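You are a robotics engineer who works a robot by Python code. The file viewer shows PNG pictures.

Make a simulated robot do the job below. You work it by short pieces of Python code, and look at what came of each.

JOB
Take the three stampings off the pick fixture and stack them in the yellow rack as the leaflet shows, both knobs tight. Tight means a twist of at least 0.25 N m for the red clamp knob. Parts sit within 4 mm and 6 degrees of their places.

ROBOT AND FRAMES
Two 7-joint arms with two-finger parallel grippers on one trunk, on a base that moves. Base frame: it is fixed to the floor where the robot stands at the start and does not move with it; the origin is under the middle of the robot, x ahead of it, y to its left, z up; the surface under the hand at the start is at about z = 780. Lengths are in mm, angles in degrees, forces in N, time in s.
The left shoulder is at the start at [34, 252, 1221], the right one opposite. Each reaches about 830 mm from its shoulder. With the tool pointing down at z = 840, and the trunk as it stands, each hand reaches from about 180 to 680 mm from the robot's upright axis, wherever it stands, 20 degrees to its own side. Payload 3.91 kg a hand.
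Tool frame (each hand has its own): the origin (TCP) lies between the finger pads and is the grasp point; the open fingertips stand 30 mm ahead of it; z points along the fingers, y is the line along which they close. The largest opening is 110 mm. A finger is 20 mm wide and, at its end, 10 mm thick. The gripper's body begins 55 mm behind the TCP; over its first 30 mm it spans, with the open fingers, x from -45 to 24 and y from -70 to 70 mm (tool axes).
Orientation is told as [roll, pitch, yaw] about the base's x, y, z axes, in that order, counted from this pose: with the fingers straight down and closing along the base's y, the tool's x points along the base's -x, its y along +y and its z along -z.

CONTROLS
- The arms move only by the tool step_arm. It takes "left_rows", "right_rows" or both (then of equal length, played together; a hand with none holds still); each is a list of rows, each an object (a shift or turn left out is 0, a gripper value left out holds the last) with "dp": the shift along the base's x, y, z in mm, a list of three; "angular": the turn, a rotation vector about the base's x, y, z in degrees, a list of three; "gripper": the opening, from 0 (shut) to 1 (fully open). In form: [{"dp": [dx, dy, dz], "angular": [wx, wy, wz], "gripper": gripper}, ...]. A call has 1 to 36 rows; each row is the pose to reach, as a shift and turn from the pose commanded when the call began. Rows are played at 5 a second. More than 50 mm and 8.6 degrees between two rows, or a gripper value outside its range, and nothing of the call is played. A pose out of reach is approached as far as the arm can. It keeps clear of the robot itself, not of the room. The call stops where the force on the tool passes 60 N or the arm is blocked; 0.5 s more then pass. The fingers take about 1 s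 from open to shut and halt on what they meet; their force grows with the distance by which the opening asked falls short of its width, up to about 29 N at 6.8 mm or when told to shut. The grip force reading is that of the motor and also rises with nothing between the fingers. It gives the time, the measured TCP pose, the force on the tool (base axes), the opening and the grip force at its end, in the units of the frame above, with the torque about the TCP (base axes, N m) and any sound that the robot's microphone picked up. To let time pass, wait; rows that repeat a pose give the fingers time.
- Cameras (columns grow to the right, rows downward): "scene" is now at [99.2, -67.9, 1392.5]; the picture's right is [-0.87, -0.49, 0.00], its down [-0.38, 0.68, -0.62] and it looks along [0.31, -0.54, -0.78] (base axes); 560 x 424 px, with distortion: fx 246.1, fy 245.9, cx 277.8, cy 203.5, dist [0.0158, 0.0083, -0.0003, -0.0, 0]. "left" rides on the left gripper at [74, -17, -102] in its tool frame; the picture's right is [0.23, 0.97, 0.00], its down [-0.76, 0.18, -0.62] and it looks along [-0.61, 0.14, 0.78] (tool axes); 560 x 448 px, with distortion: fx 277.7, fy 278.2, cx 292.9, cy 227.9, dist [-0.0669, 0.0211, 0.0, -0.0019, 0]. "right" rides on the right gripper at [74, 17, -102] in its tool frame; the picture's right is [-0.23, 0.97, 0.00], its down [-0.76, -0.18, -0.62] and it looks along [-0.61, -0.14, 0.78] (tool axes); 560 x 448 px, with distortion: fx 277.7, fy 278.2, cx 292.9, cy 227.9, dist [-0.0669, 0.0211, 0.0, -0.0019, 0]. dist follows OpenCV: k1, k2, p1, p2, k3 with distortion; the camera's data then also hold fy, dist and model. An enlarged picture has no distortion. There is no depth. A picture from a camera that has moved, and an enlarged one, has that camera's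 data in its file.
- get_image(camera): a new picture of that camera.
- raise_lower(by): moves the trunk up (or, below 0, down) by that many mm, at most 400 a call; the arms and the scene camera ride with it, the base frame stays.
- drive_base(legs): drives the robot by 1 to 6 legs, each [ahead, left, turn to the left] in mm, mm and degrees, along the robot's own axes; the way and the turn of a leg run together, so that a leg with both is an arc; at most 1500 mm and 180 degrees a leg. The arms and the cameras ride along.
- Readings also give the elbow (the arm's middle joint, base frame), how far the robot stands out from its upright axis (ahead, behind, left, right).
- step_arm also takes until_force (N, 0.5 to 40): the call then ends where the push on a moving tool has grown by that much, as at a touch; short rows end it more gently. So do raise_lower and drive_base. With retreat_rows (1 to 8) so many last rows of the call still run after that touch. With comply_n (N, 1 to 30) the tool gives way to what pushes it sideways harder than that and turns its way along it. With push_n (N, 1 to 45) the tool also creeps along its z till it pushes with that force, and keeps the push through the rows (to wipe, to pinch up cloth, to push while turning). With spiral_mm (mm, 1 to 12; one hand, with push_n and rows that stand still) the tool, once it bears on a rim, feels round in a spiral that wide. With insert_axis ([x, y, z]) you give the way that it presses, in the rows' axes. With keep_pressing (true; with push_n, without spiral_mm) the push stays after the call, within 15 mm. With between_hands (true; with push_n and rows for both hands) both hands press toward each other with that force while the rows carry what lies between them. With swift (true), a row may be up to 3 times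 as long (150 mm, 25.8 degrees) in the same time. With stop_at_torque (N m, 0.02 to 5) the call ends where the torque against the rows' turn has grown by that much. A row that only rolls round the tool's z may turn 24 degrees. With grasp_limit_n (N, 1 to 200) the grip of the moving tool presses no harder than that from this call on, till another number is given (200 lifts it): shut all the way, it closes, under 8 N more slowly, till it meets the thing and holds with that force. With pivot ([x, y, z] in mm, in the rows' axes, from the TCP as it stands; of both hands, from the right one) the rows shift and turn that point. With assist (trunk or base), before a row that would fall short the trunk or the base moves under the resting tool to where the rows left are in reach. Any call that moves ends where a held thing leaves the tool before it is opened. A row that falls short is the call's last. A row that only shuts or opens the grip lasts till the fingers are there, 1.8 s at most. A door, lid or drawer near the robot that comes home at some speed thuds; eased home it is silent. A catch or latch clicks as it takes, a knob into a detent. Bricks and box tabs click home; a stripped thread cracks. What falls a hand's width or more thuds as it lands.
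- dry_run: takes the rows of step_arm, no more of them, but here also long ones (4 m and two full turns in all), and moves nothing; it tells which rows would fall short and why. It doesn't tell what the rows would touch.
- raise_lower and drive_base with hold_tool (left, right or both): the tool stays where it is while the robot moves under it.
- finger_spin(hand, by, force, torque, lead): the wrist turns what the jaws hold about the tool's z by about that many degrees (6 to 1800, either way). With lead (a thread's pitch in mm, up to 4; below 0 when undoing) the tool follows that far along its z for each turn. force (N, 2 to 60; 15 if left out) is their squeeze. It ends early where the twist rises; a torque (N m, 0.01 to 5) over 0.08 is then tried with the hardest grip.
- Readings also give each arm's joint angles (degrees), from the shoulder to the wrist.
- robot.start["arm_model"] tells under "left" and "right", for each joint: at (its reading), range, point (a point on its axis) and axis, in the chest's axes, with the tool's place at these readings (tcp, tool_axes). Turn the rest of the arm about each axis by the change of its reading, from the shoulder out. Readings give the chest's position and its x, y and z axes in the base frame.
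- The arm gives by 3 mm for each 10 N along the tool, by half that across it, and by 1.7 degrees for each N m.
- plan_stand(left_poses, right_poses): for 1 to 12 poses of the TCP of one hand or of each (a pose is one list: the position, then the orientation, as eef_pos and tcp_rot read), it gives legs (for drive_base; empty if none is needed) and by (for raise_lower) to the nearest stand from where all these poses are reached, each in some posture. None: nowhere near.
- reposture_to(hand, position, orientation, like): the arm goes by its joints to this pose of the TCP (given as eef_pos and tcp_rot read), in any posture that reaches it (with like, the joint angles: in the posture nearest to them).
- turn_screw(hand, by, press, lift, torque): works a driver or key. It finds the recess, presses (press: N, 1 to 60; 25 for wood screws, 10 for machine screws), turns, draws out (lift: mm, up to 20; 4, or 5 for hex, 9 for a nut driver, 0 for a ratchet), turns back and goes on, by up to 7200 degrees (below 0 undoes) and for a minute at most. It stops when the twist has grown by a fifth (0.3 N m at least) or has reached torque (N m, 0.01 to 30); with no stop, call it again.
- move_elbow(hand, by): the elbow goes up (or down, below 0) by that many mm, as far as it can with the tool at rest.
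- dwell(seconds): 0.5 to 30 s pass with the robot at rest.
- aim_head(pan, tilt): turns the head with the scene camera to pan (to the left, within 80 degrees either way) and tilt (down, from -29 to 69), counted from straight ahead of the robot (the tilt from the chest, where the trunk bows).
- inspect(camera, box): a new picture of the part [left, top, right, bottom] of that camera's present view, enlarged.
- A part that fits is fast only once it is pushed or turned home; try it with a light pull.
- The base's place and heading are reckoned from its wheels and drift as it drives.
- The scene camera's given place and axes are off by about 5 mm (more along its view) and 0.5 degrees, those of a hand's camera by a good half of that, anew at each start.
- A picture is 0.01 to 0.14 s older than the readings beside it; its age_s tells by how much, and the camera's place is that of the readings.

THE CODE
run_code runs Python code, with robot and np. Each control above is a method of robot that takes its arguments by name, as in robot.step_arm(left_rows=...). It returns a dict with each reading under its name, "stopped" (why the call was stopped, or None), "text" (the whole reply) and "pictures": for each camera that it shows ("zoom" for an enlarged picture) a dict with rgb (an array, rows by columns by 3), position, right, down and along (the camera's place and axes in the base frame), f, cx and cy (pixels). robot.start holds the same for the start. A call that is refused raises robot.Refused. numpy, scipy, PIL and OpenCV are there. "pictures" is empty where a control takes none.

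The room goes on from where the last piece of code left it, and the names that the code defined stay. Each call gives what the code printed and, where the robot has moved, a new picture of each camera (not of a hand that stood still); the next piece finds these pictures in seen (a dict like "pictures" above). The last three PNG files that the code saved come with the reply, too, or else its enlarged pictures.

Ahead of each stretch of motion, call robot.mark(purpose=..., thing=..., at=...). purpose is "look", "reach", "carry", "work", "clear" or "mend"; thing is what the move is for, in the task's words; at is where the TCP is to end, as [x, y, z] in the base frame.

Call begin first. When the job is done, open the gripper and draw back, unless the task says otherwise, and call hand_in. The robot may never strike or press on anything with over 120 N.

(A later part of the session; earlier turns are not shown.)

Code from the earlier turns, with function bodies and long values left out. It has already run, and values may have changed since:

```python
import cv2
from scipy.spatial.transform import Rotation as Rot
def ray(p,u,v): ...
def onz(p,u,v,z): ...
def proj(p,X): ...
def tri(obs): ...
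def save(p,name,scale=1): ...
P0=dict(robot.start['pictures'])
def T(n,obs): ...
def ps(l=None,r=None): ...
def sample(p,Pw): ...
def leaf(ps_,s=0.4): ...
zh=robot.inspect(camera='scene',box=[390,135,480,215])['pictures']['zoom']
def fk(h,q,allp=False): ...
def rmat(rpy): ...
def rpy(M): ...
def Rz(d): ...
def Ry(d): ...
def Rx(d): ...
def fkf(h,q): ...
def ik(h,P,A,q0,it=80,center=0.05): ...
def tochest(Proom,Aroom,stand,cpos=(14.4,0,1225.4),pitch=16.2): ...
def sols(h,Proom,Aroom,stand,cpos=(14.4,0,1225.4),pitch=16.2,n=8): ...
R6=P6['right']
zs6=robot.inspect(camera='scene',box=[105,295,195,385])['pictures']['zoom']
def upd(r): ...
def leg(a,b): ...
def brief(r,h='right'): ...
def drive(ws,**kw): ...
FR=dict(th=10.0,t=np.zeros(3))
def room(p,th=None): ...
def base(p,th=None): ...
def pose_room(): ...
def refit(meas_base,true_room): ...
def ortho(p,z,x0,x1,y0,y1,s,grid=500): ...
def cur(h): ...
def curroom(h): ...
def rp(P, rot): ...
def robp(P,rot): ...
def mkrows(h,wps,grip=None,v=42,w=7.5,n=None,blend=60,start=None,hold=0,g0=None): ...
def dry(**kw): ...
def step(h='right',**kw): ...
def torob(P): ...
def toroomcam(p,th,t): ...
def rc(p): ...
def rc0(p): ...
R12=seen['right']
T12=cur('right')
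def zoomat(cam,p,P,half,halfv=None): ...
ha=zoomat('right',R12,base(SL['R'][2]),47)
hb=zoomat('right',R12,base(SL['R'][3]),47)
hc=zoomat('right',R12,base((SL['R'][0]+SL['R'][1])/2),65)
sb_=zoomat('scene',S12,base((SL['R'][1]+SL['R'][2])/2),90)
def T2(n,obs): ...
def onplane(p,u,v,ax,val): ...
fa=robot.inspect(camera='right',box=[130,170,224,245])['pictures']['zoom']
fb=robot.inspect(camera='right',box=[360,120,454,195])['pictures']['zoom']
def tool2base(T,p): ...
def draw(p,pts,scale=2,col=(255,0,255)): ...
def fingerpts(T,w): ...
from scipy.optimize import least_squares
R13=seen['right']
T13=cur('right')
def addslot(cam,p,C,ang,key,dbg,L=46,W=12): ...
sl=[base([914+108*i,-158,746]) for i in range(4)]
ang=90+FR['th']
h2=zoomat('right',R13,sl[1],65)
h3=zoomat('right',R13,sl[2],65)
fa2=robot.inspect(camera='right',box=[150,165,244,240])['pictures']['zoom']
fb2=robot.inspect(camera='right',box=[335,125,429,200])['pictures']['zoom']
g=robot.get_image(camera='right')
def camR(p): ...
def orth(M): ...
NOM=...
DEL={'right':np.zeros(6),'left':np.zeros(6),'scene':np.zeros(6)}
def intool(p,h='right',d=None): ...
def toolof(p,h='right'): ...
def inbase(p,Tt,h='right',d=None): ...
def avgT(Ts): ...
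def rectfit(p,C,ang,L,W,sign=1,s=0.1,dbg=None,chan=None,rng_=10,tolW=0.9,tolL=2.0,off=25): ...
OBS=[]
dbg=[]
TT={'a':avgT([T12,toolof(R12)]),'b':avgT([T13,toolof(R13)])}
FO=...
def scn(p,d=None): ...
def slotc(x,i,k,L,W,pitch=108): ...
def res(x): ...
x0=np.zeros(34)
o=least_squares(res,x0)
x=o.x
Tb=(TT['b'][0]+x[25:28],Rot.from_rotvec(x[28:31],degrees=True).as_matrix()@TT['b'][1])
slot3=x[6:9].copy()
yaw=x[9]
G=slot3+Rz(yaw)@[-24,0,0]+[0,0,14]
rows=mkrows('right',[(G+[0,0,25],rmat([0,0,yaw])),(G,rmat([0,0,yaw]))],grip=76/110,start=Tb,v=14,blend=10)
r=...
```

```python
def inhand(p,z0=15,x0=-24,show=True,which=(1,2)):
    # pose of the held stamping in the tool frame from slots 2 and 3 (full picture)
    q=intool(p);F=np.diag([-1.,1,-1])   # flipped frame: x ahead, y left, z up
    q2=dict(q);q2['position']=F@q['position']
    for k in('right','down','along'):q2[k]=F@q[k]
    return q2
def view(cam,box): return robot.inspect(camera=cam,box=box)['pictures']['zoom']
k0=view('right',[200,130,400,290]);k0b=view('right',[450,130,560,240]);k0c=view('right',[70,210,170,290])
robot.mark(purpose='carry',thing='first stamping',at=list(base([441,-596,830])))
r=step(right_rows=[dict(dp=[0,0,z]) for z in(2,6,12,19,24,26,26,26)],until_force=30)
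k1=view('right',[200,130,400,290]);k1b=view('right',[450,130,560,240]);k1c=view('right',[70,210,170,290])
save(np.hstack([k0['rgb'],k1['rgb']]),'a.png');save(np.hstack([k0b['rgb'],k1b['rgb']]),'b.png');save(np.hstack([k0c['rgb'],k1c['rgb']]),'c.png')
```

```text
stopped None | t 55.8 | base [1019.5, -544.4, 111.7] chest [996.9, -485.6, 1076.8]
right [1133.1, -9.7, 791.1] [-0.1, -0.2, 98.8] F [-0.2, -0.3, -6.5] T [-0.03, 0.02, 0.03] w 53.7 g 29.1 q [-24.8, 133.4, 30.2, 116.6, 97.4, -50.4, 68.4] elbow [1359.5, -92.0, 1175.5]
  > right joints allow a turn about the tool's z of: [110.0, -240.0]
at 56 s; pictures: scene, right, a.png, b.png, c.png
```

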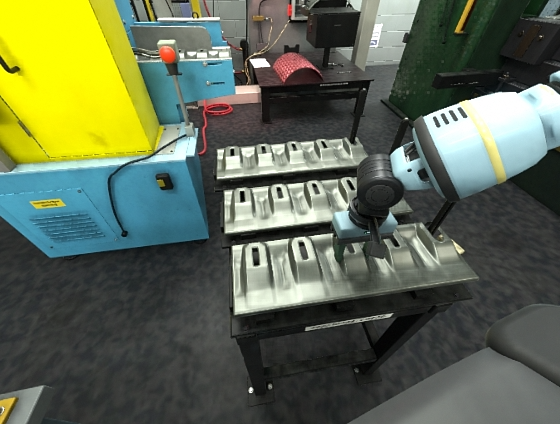

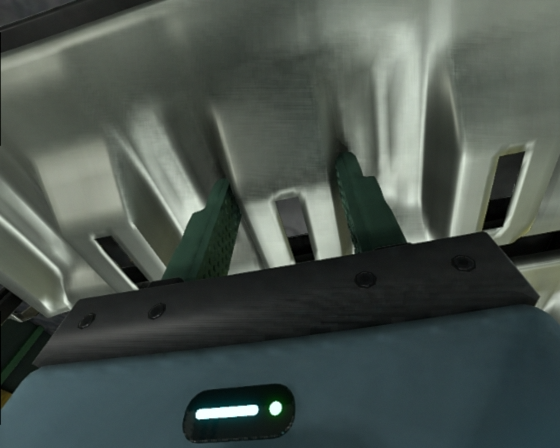

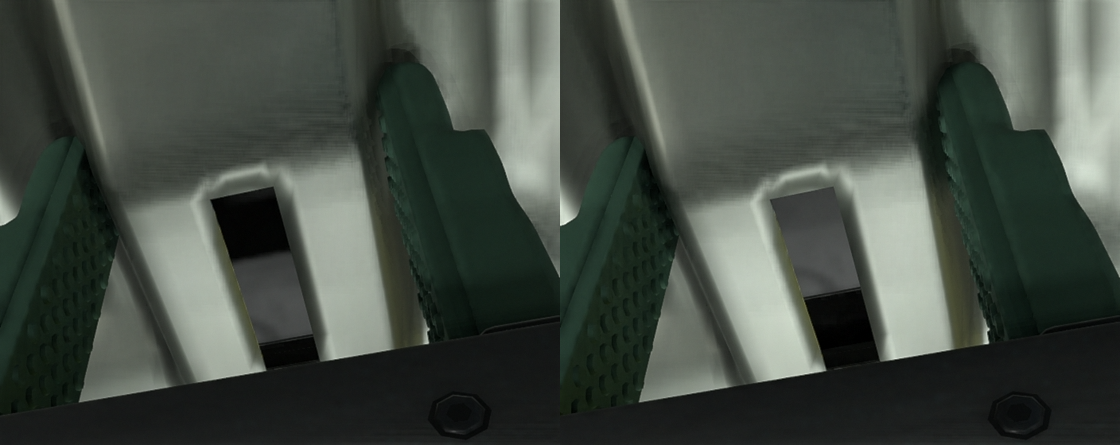

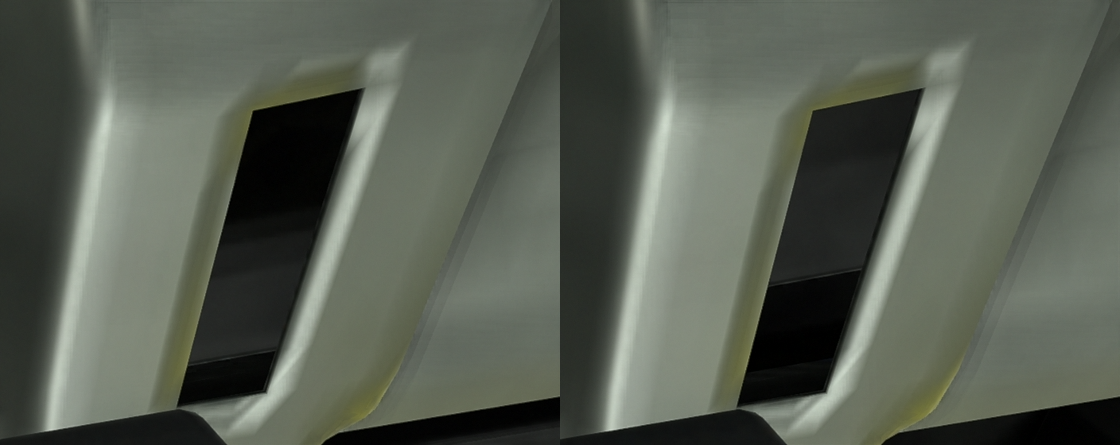

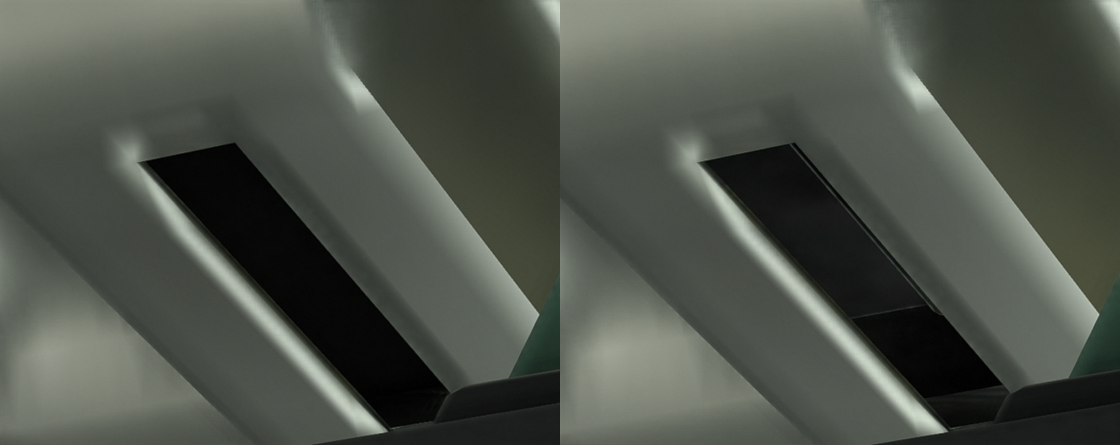

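```python
F_=np.diag([-1.,1,-1])
def stpt(i,sa,sb,L=45.7,W=11.7): # stamping frame: origin slot 3, x to the rear, y to the plain end, z up
    return np.array([sa*L/2,sb*W/2-108*(i-3),0])
def fitheld(obs):
    def f(x):
        M=Rot.from_rotvec(x[3:],degrees=True).as_matrix()
        return np.concatenate([proj(intool(p),F_@(x[:3]+M@stpt(*k)))[0]-uv for p,uv,k in obs]+[x[3:5]*0.5])
    o=least_squares(f,[24,0,-15,0,0,0]);print('held',o.x,'rms',np.sqrt(np.mean(o.fun**2)));return o.x
HELD=fitheld([(k1c,(699-560,161),(4,-1,-1)),(k1c,(796-560,143),(4,-1,1)),(k1,(771-560,199),(3,-1,-1)),(k1,(833-560,186),(3,-1,1)),
 (k1b,(813-560,110),(2,-1,-1)),(k1b,(923-560,88),(2,-1,1)),(k1b,(827-560,391),(2,1,1)),(k1b,(737-560,409),(2,1,-1))])
P,rr=curroom('right');print(P,rr)
rows=mkrows('right',[rp(P+[0,-85,6],[0,0,rr[2]]),rp([1095,-315,1000],[0,0,rr[2]])],v=26,blend=25)
print(len(rows));dry(right_rows=rows)
r=step(right_rows=rows)
```

```text
held [ 24.46   0.24 -15.53  -0.13  -0.28   0.09] rms 0.627425364648522
[1128.21 -184.4   791.1 ] [-0.1  -0.2  89.59]
14
dry: every row is in reach
stopped None | t 59.0 | base [1019.5, -544.4, 111.7] chest [996.2, -486.0, 1075.0]
right [1122.4, -140.8, 1000.2] [0.0, -0.1, 98.8] F [-0.2, -0.9, -7.1] T [-0.02, -0.05, 0.0] w 53.7 g 29.1 q [11.0, 128.4, 41.3, 137.9, 124.6, -73.3, 76.3] elbow [1412.9, -190.5, 1265.1]
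  > right joints allow a turn about the tool's z of: [110.0, -260.0]
at 59 s; pictures: scene, right
```

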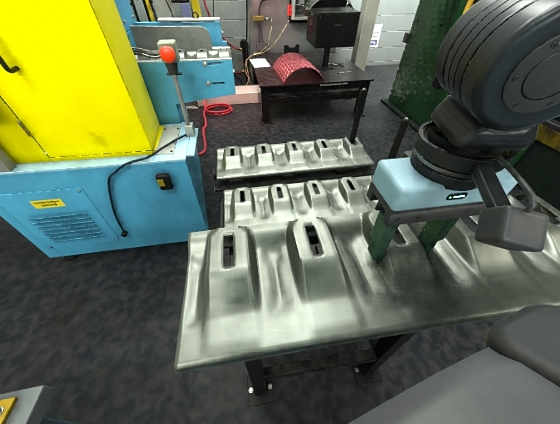

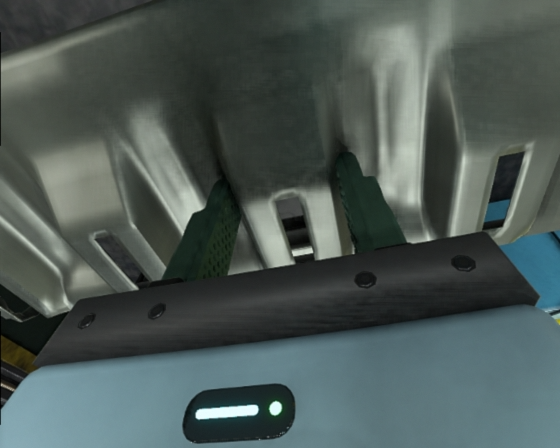

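```python
refit([base([1127.4,-157.9,0]),base([1127.4,-157.9,0]+Rz(89.72)@[0,216,0])],[[1130,-148.5],[914,-148.5]])
r=drive([(865,-640,180)])
r=upd(robot.aim_head(pan=0,tilt=42))
```

```text
th 8.93 [13.08 10.48  0.  ] res [array([0., 0.]), array([0., 0.])]
[[90.4, 9.2, 77.23]]
stopped None | t 62.7 | base [942.6, -505.4, -169.4] chest [884.2, -520.7, 1075.5]
left [670.7, -972.8, 1060.2] [0.0, -0.1, 130.7] F [-0.3, -0.1, 0.1] T [0.04, -0.01, -0.03] w 109.9 g 0.1 q [156.3, 81.9, -90.3, 121.7, 113.3, -115.4, -14.7] elbow [909.8, -1101.7, 1110.0]
right [570.2, -330.0, 1001.9] [0.0, -0.1, 177.6] F [-0.5, -0.7, -7.5] T [0.02, -0.08, -0.01] w 53.7 g 28.1 q [11.1, 128.3, 41.2, 138.0, 124.6, -73.3, 76.4] elbow [675.3, -50.5, 1264.2]
room [ 865.8  -635.12 -178.33]
at 64 s; pictures: scene, right, left
```

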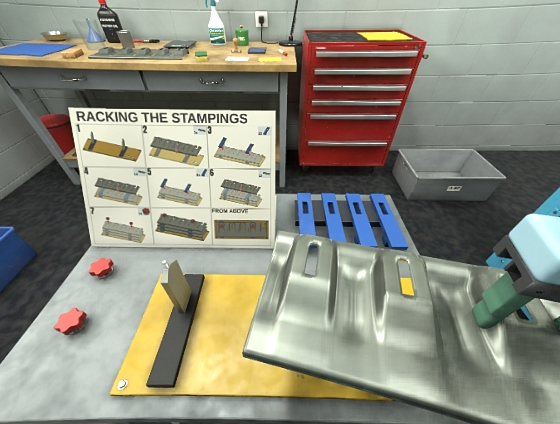

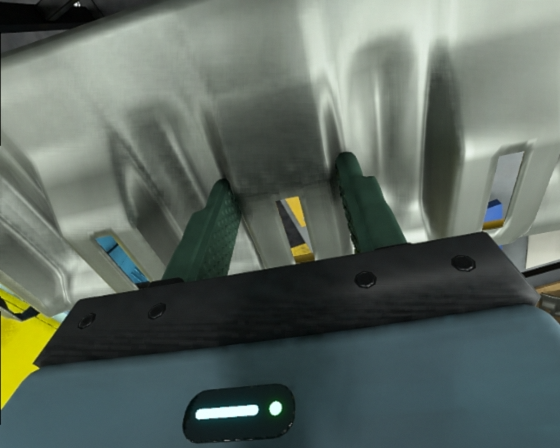

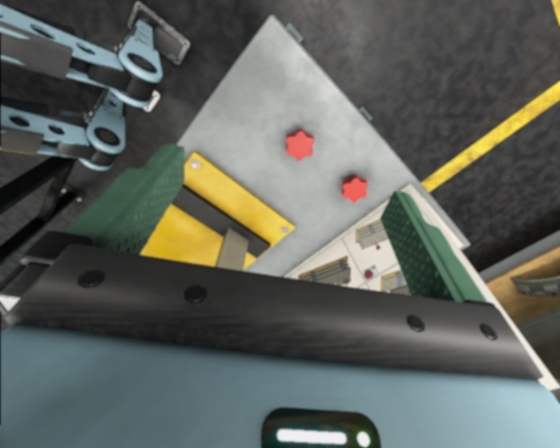

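```python
S14=seen['scene'];R14=seen['right'];L14=seen['left'];T14=avgT([cur('right'),toolof(R14)])
la=view('scene',[65,100,180,190]);lb=view('scene',[165,100,280,190]);lc=view('scene',[70,165,185,255]);ld=view('scene',[165,165,280,255])
save(np.vstack([np.hstack([la['rgb'],lb['rgb']]),np.hstack([lc['rgb'],ld['rgb']])]),'a.png')
p1=view('scene',[130,250,224,325]);p2=view('scene',[100,330,194,405]);p3=view('scene',[285,185,420,260])
q1=view('scene',[270,225,364,300]);q2=view('scene',[360,235,454,310]);p4=view('scene',[310,345,404,420])
save(p1,'b.png',2);save(np.vstack([np.hstack([p2['rgb'],p4['rgb']]),np.hstack([q1['rgb'],q2['rgb']])]),'c.png')
```

```text
at 64 s; pictures: a.png, b.png, c.png
```

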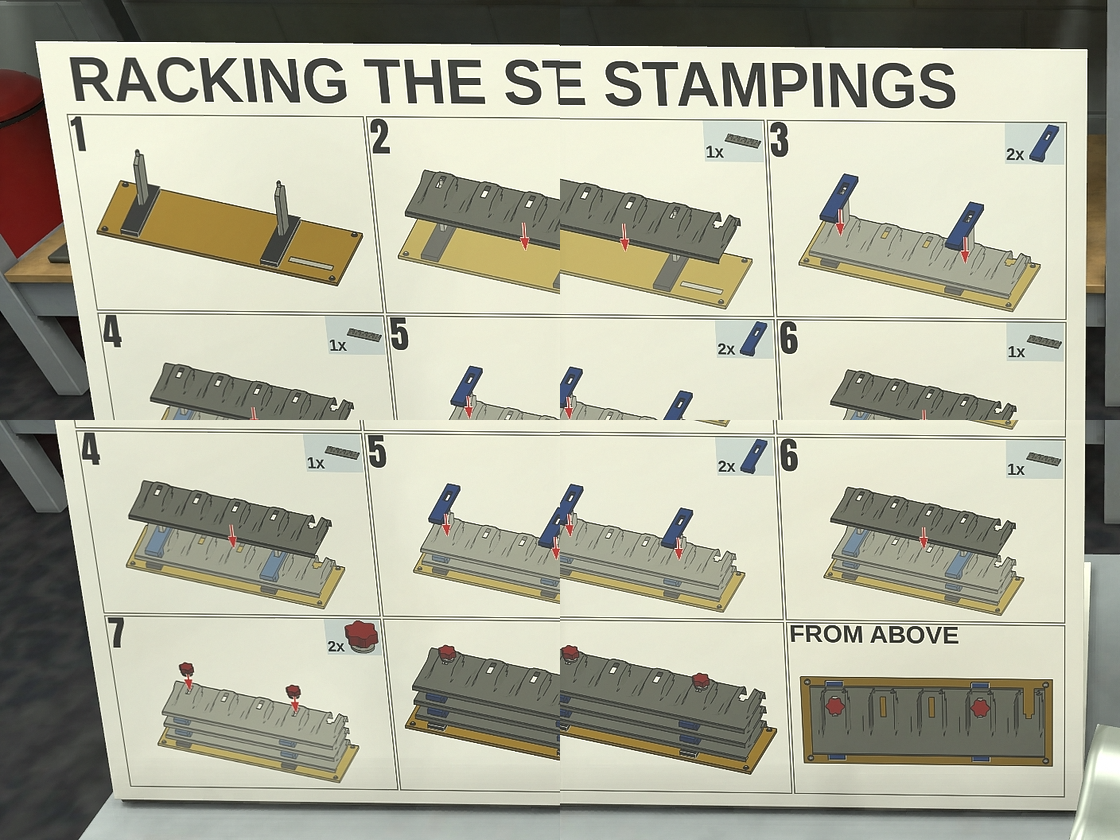

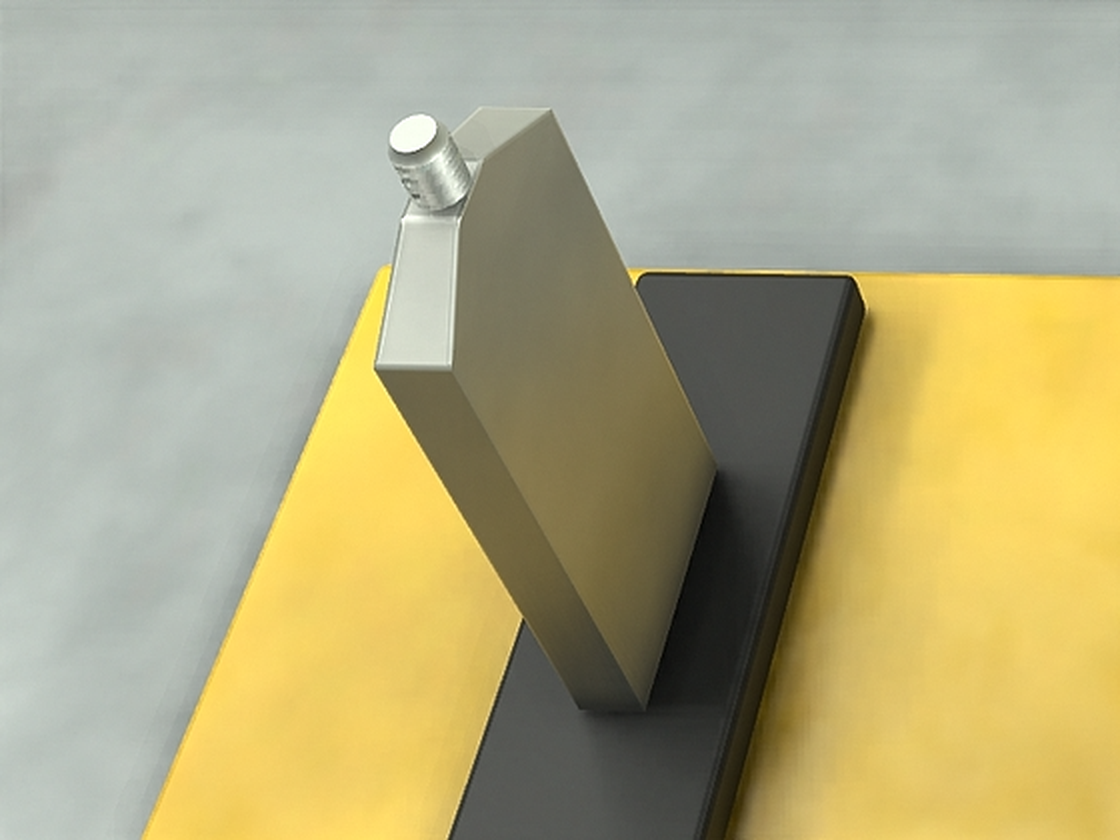

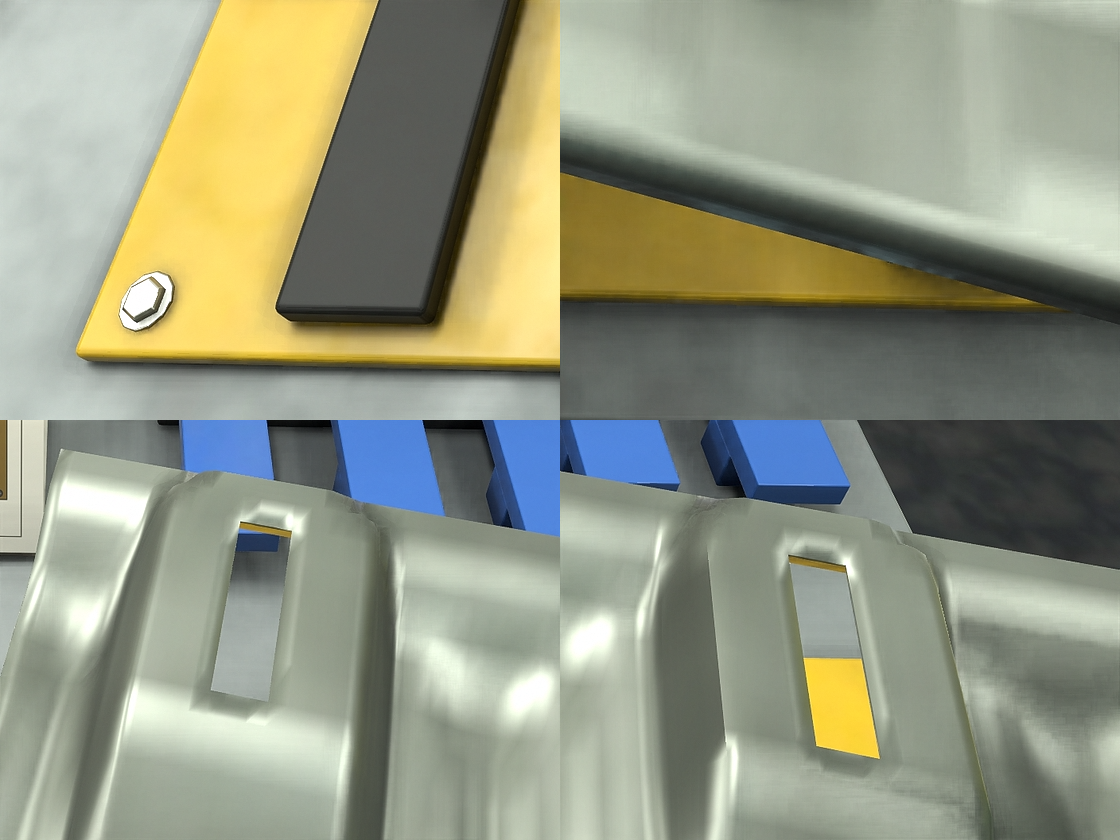

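```python
def heldpt(Tt,k,H=None):
    H=HELD if H is None else H
    v=stpt(*k) if len(k)==3 and isinstance(k,tuple) else np.array(k,float)
    return Tt[0]+Tt[1]@(F_@(H[:3]+Rot.from_rotvec(H[3:],degrees=True).as_matrix()@v))
cal=[(q1,(240,101),(1,1,1)),(q1,(293,112),(1,1,-1)),(q1,(267,282),(1,-1,-1)),(q1,(211,270),(1,-1,1)),(q2,(228,135),(2,1,1)),(q2,(286,146),(2,1,-1)),(q2,(320,339),(2,-1,-1)),(q2,(257,326),(2,-1,1))]
for p,uv,k in cal:
    X=heldpt(T14,k);print(k,room(onz(scn(p),*uv,X[2]))-room(X),room(onz(p,*uv,X[2]))-room(X))
def rcs0(p): return rc0(scn(p))
st0=T2('stud top right post',[(rcs0(zh),765/2,221/2),(rcs0(zs6),358/2,137/2)])
T2('base rear',[(rcs0(zh),485/2,596/2),(rcs0(zs6),555/2,622/2)])
T2('base front',[(rcs0(zh),413/2,468/2),(rcs0(zs6),365/2,619/2)])
T2('shoulder front',[(rcs0(zh),640/2,217/2),(rcs0(zs6),264/2,250/2)])
T2('shoulder rear',[(rcs0(zh),724/2,361/2),(rcs0(zs6),468/2,250/2)])
def postpts(x):
    # x: X,Y,zbase,yaw,width,thick,h shoulder,h stud
    M=Rz(x[3]);o=np.array([x[0],x[1],x[2]]);w,t=x[4]/2,x[5]/2
    d={'stud':[0,0,x[7]],'sFL':[w,-t,x[6]],'sFR':[w,t,x[6]],'sRR':[-w,t,x[6]],'sRL':[-w,-t,x[6]],'bFL':[w,-t,0],'bFR':[w,t,0],'bRR':[-w,t,0],'bRL':[-w,-t,0]}
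    return {k:o+M@np.array(v) for k,v in d.items()}
po=dict(stud=(414,134),sFL=(375,367),sFR=(455,368),sRR=(552,110),sRL=(481,108),bFL=(579,709),bFR=(646,709),bRR=(717,468))
cp1=rc(scn(p1))
for zb_ in(780,785,790):
    f=lambda x:np.concatenate([proj(cp1,postpts(np.r_[x[:2],zb_,x[2:]])[k])[0]-np.array(v)/2 for k,v in po.items()])
    o=least_squares(f,[417,-812,0,44,10,100,130]);print(zb_,o.x,np.sqrt(np.mean(o.fun**2)))
for p,uv in[(p2,(100,356)),(p2,(550,366)),(p4,(10,296)),(p4,(450,305)),(p1,(400/2,267/2)),(p1,(1110/2,277/2))]: print(onz(rc(scn(p)),*uv,777))
```

```text
(1, 1, 1) [ 0.89 -0.07  0.  ] [2.12 2.1  0.  ]
(1, 1, -1) [1.45 0.5  0.  ] [2.71 2.51 0.  ]
(1, -1, -1) [1.24 0.04 0.  ] [1.86 1.88 0.  ]
(1, -1, 1) [1.06 0.04 0.  ] [1.65 2.03 0.  ]
(2, 1, 1) [ 1.22 -0.73  0.  ] [2.75 0.17 0.  ]
(2, 1, -1) [ 1.42 -0.53  0.  ] [3.   0.23 0.  ]
(2, -1, -1) [ 1.27 -0.71  0.  ] [ 2.25 -0.09  0.  ]
(2, -1, 1) [ 1.23 -0.51  0.  ] [2.17 0.23 0.  ]
stud top right post [ 414.81 -479.55  931.32] [0.3 0.3]
base rear [ 391.02 -468.84  813.67] [0.1 0.1]
base front [ 431.05 -468.63  813.49] [0.7 0.7]
shoulder front [ 437.32 -477.17  905.58] [0.2 0.2]
shoulder rear [ 394.93 -474.78  907.75] [0.3 0.3]
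780 [ 421.15 -834.15    1.2    43.34   11.11  107.36  132.29] 0.37465236279279024
785 [ 423.56 -832.11    1.2    42.87   10.99  106.2   130.86] 0.37465236279295877
790 [ 425.96 -830.08    1.2    42.4    10.87  105.03  129.42] 0.37465236279286823
[ 562.61 -895.28  777.  ]
[ 560.41 -774.02  777.  ]
[ 557.51 -603.76  777.  ]
[ 555.26 -488.85  777.  ]
[ 359.57 -902.85  777.  ]
[ 356.93 -767.24  777.  ]
at 64 s; pictures: none, as the robot has not moved
```

```python
TL14=avgT([cur('left'),toolof(L14,'left')])
lf1=view('left',[120,125,214,200]);lf2=view('left',[350,170,444,245]);lp=view('left',[205,205,299,280]);lk=view('left',[275,115,385,210])
I=(np.zeros(3),np.eye(3))
save(np.hstack([draw(intool(lf1,'left'),fingerpts(I,109.9),1),draw(intool(lf2,'left'),fingerpts(I,109.9),1)]),'a.png')
save(lf1,'b.png',2);save(lp,'c.png',2)
```

```text
at 64 s; pictures: a.png, b.png, c.png
```

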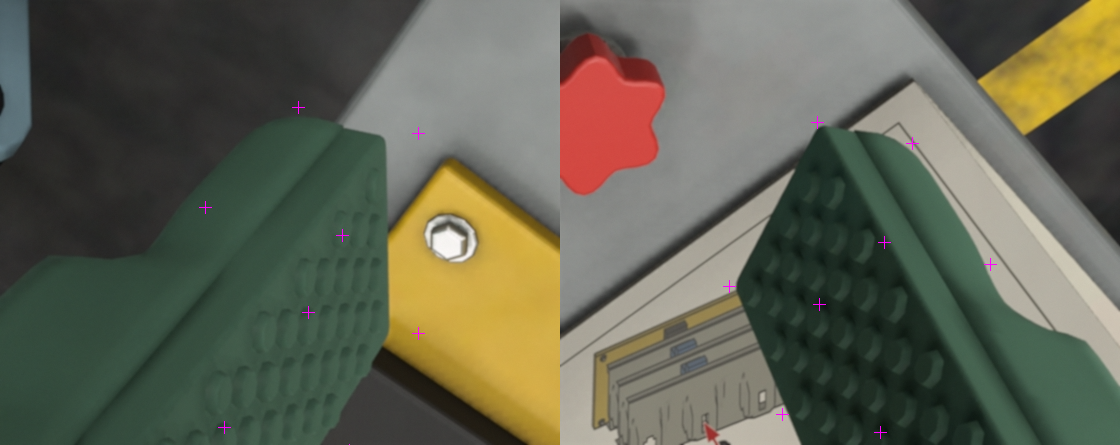

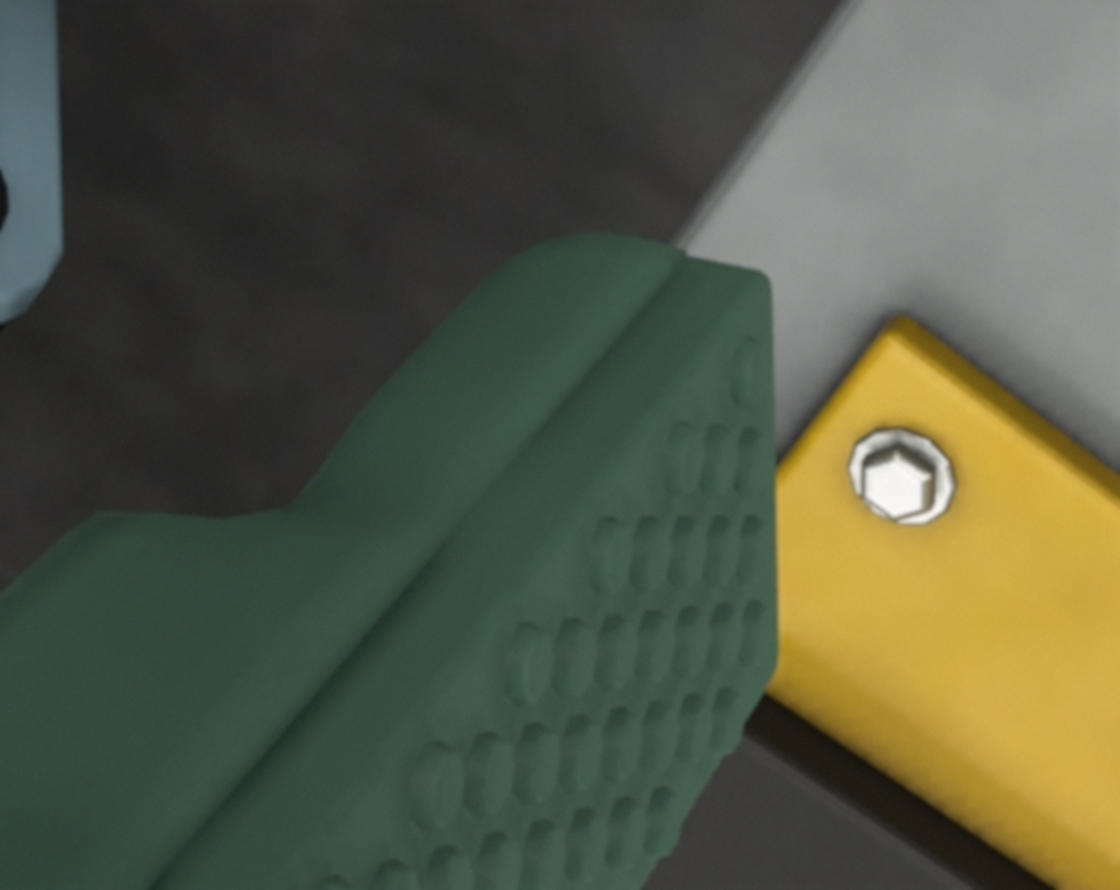

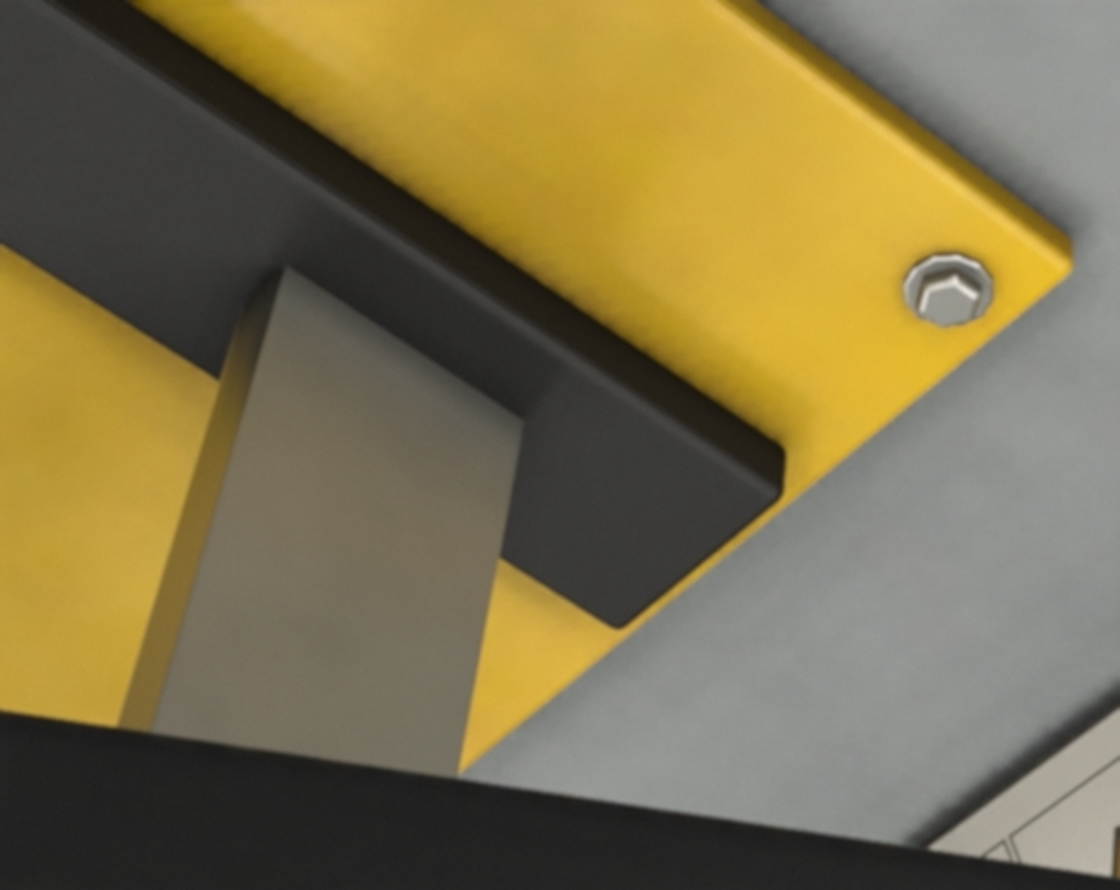

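```python
FOL=[(lf1,(386,136),1,-109.9),(lf1,(389.5,339),-1,-109.9),(lf2,(822-560,124),1,109.9),(lf2,(736-560,285),-1,109.9)]
kn=view('scene',[50,250,144,340])
pairs=[((lf1,(896/2,486/2)),(p2,(141,299))),((lp,(288/2,266/2)),(p1,(579/2,709/2))),((lp,(622/2,630/2)),(p1,(853/2,276/2))),((lp,(1070/2,266/2)),(p1,(385/2,266/2)))]
def resL(x):
    d=x[:6];r=[d[:3]/2.5,d[3:]/0.3]
    for p,uv,sx,w in FOL: r.append((proj(intool(p,'left',d),[sx*9.66,w/2,30])[0]-uv)/2.5)
    for (a,ua),(b,ub) in pairs:
        X,e=tri([(inbase(a,TL14,'left',d),*ua),(scn(b),*ub)]);r.append([e[0]/0.7])
    return np.concatenate([np.ravel(y) for y in r])
o=least_squares(resL,np.zeros(6));print(o.x,o.fun[6:]);DEL['left']=o.x.copy()
for (a,ua),(b,ub) in pairs: T2('',[(rc(inbase(a,TL14,'left')),*ua),(rc(scn(b)),*ub)])
save(np.hstack([cv2.resize(kn['rgb'],(560,int(560*kn['rgb'].shape[0]/kn['rgb'].shape[1])))[:420],lk['rgb'][:420]]),'a.png');print(kn['rgb'].shape,lk['rgb'].shape)
save(p3,'b.png',2)
```

```text
[-1.7   1.35  3.87 -0.24  0.05  0.38] [ 0.07  0.4   0.24 -0.94 -0.13 -0.18 -0.15  0.73  0.4   0.24  0.01  0.42]
 [ 552.13 -883.55  790.42] [0.3 0.3]
 [ 450.98 -831.51  798.78] [0.2 0.2]
 [ 371.15 -808.51  797.72] [0. 0.]
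 [ 365.39 -900.61  786.14] [0.3 0.3]
(420, 560, 3) (445, 560, 3)
at 64 s; pictures: a.png, b.png
```

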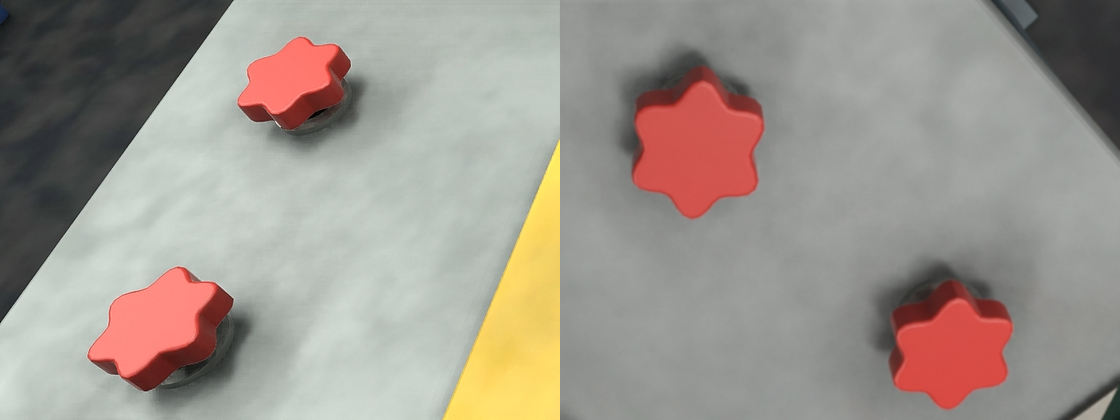

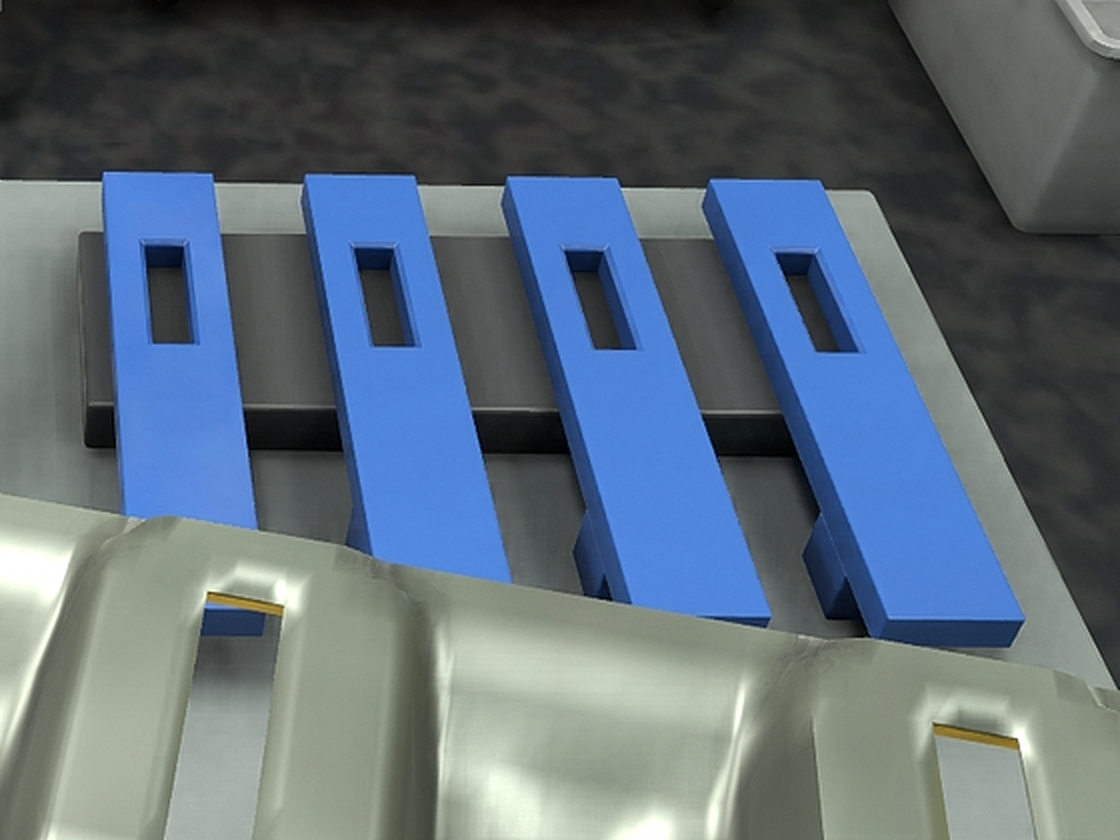

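```python
def fitpost(p,po,zb=798.):
    c=rc(scn(p))
    f=lambda x:np.concatenate([proj(c,postpts(np.r_[x[:2],zb,x[2:]])[k])[0]-np.array(v)/2 for k,v in po.items()])
    o=least_squares(f,[417,-812,0,42,10.7,103,127]);print('post',o.x,np.sqrt(np.mean(o.fun**2)));return o.x
xp=fitpost(p1,po)
e=[onz(rc(scn(p)),*uv,786) for p,uv in[(p2,(100,356)),(p4,(450,305)),(p1,(400/2,267/2)),(p1,(1110/2,277/2))]]
print([np.degrees(np.arctan2(-(b-a)[0],(b-a)[1])) for a,b in(e[:2],e[2:])])
PL=np.array([xp[0]-1.2,xp[1]+0.2,0])
refit([base(PL),base(PL+Rz(1.1)@[0,324,0])],[[417,-812],[417,-488]])
def tcp_for(slot3,yaw,H=None):
    H=HELD if H is None else H
    M=Rz(FR['th']+yaw)@Rot.from_rotvec(H[3:],degrees=True).as_matrix().T   # flipped tool frame
    return base(slot3)-M@H[:3],M@F_
print(curroom('right'),pose_room())
rows=mkrows('right',[tcp_for([417,-590,982],180),tcp_for([417,-596,957],180)],start=T14,v=30,blend=20)
print(len(rows));dry(right_rows=rows)
robot.mark(purpose='carry',thing='first stamping',at=list(tcp_for([417,-596,824],180)[0]))
r=step(right_rows=rows)
```

```text
post [ 429.81 -826.82    1.2    41.64   10.67  103.16  127.12] 0.37465236279282926
[np.float64(1.0357678871352232), np.float64(1.112388670249612)]
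th 10.03 [17.62 32.93  0.  ] res [array([0., 0.]), array([ 0., -0.])]
(array([ 521.54, -391.22, 1001.9 ]), array([  0.1 ,  -0.1 , 167.57])) [ 857.68 -628.9  -179.33]
10
dry: right hand would fall short: row 7, 8, 9, 10 (row 7: joint 2 at its end (1 is at the shoulder); short by 26.0 mm and 2.0 degrees; another posture of the arm reaches the last pose; with assist the robot looks for a place from which the rows are in reach)
stopped None | t 66.1 | base [942.6, -505.4, -169.3] chest [883.6, -520.6, 1076.1]
right [536.5, -479.5, 1000.3] [0.1, 0.1, -173.8] F [-0.5, -0.6, -6.5] T [-0.02, -0.02, 0.02] w 53.7 g 29.3 q [-39.7, 146.7, 93.5, 120.4, 110.1, -93.7, 92.7] elbow [518.0, -175.2, 1159.3]
  > right hand out of reach, approached as far as the arm can: row 7 (row 7: joint 2 at its end (1 is at the shoulder); short by 28.0 mm and 2.0 degrees)
  > right joints allow a turn about the tool's z of: [80.0, -260.0]
at 66 s; pictures: scene, right
```

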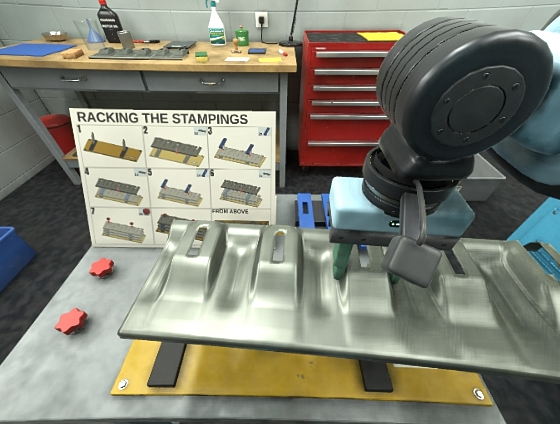

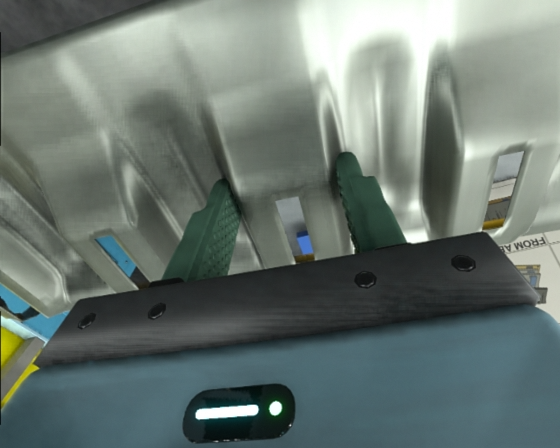

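```python
print(curroom('right'))
def ok(**kw):
    t=robot.dry_run(**kw)['text']
    if 'every row is in reach' not in t: raise RuntimeError(t)
def virt(P,rot,stand):
    v=Rz(-stand[2])@(np.array(P,float)-[stand[0],stand[1],0]);return robp(v,[rot[0],rot[1],rot[2]-stand[2]])
K=(835,-965,180)
seq=[([445,-531,1000],180),([441,-596,975],180),([441,-596,840],180),([441,-596,980],180),([225,-575,900],180),([225,-575,830],180),([300,-575,980],180),([480,-812,980],180),([480,-812,850],180),([480,-812,980],180),([230,-370,900],180),([230,-370,830],180),([300,-400,980],180),([480,-488,980],180),([480,-488,850],180)]
P_,A_=cur('right')
dry(right_rows=[dict(dp=list(virt(P,[0,0,y],K)[0]-P_),angular=list(Rot.from_matrix(virt(P,[0,0,y],K)[1]@A_.T).as_rotvec(degrees=True))) for P,y in seq])
```

```text
(array([ 462.4 , -532.69, 1000.3 ]), array([  0.1 ,   0.1 , 176.17]))
dry: every row is in reach
at 66 s; pictures: scene
```

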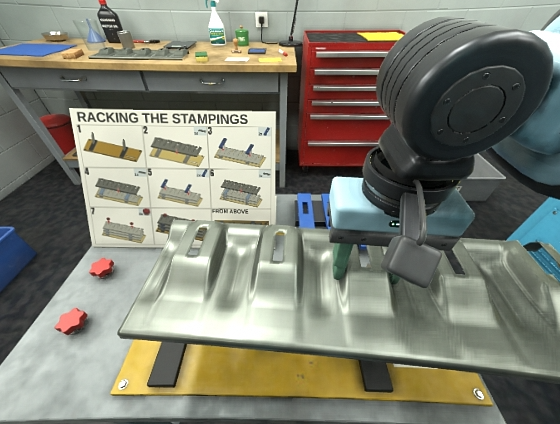

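```python
S15=seen['scene']
def blob(p,P,rad=7,z=None,dbg=None,thr=None):
    # centre of the bright hex head near base point P
    s=0.1;a=np.arange(-16,16,s);im=sample(p,np.array(P)+a[:,None,None]*np.array([1.,0,0])+a[None,:,None]*np.array([0,1.,0]))
    f=im.astype(float);yel=(f[...,0]+f[...,1])/2-f[...,2]
    m=(yel<45).astype(np.uint8);m=cv2.morphologyEx(m,cv2.MORPH_OPEN,np.ones((9,9)))
    n,lab,st,cen=cv2.connectedComponentsWithStats(m);c=[k for k in range(1,n) if st[k,4]>5000]
    k=min(c,key=lambda k:np.linalg.norm(cen[k]-160));u,v=cen[k]
    if dbg is not None:
        cv2.drawMarker(im,(int(u),int(v)),(255,0,255),cv2.MARKER_CROSS,40,1);dbg.append(im)
    return np.array(P)+[np.interp(v,np.arange(len(a)),a),np.interp(u,np.arange(len(a)),a),0]
dbg=[]
bl=view('scene',[80,345,174,420]);br=view('scene',[430,349,524,424])
BL=room(blob(scn(bl),onz(scn(S15),124,384,788),dbg=dbg));BR=room(blob(scn(br),onz(scn(S15),478,394,788),dbg=dbg));print(BL,BR)
save(np.hstack(dbg),'a.png')
r=drive([K],hold_tool='right')
r=upd(robot.aim_head(pan=-30,tilt=45))
```

```text
[ 539.35 -871.01  788.  ] [ 540.07 -347.47  788.  ]
[[24.7, 335.9, -0.67]]
stopped None | t 73.4 | base [982.0, -845.2, -170.2] chest [921.1, -851.7, 1074.2]
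left [702.4, -1299.9, 1058.9] [0.0, 0.2, 130.1] F [0.3, 0.1, 0.0] T [-0.02, -0.01, 0.02] w 109.9 g 0.0 q [156.3, 81.9, -90.3, 121.7, 113.3, -115.4, -14.7] elbow [941.2, -1431.7, 1107.3]
right [538.3, -475.3, 1001.2] [0.1, 0.3, -173.8] F [0.0, 0.1, -7.2] T [0.01, -0.03, -0.02] w 53.7 g 29.0 q [-37.0, 93.3, 92.4, 120.5, 103.6, -109.4, 39.9] elbow [760.3, -290.3, 1083.8]
room [ 837.39 -970.39 -180.23]
at 75 s; pictures: scene, right, left, a.png
```

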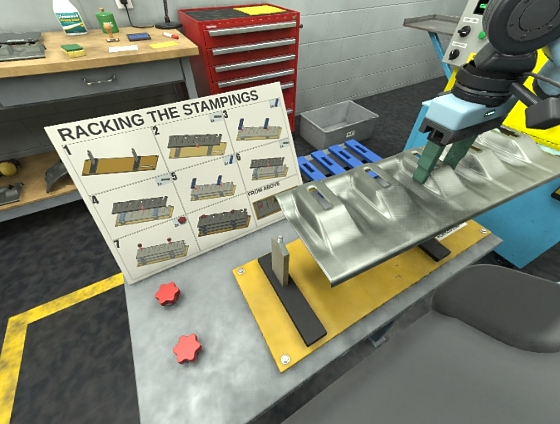

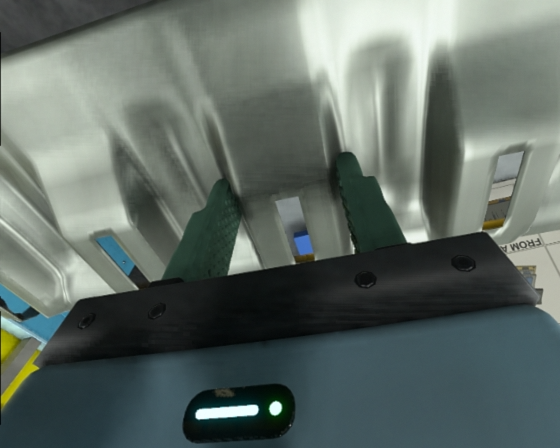

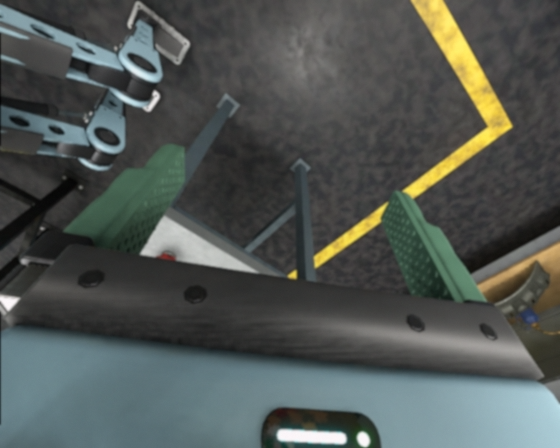

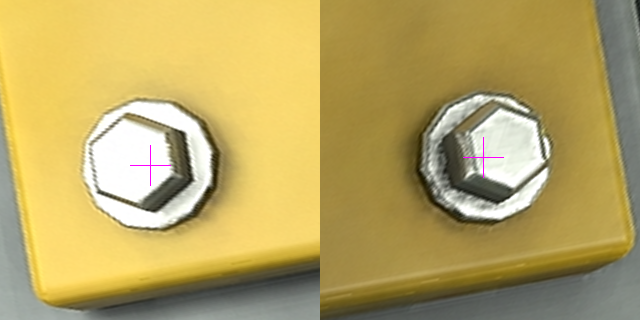

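```python
S16=seen['scene'];R16=seen['right'];T16=avgT([cur('right'),toolof(R16)])
def bolts(S,dbg,which=('FL','FR','RL')):
    out={}
    for k in which:
        P=base(LM[k]);z=zoomat('scene',S,P,47);out[k]=(z,proj(scn(z),blob(scn(z),P,dbg=dbg))[0])
    return out
LM={'FL':BL,'FR':BR,'RL':np.array([362.,-871,788])}
dbg=[];bo=bolts(S16,dbg);save(np.hstack(dbg),'a.png')
for k,(z,uv) in bo.items(): print(k,onz(rc(scn(z)),*uv,788))
p5=view('scene',[235,225,329,300]);save(p5,'b.png',2)
q3=view('scene',[295,160,400,225]);save(q3,'c.png',2)
```

```text
FL [ 542.1  -864.81  788.  ]
FR [ 545.66 -340.17  788.  ]
RL [ 356.49 -875.59  788.  ]
at 75 s; pictures: a.png, b.png, c.png
```

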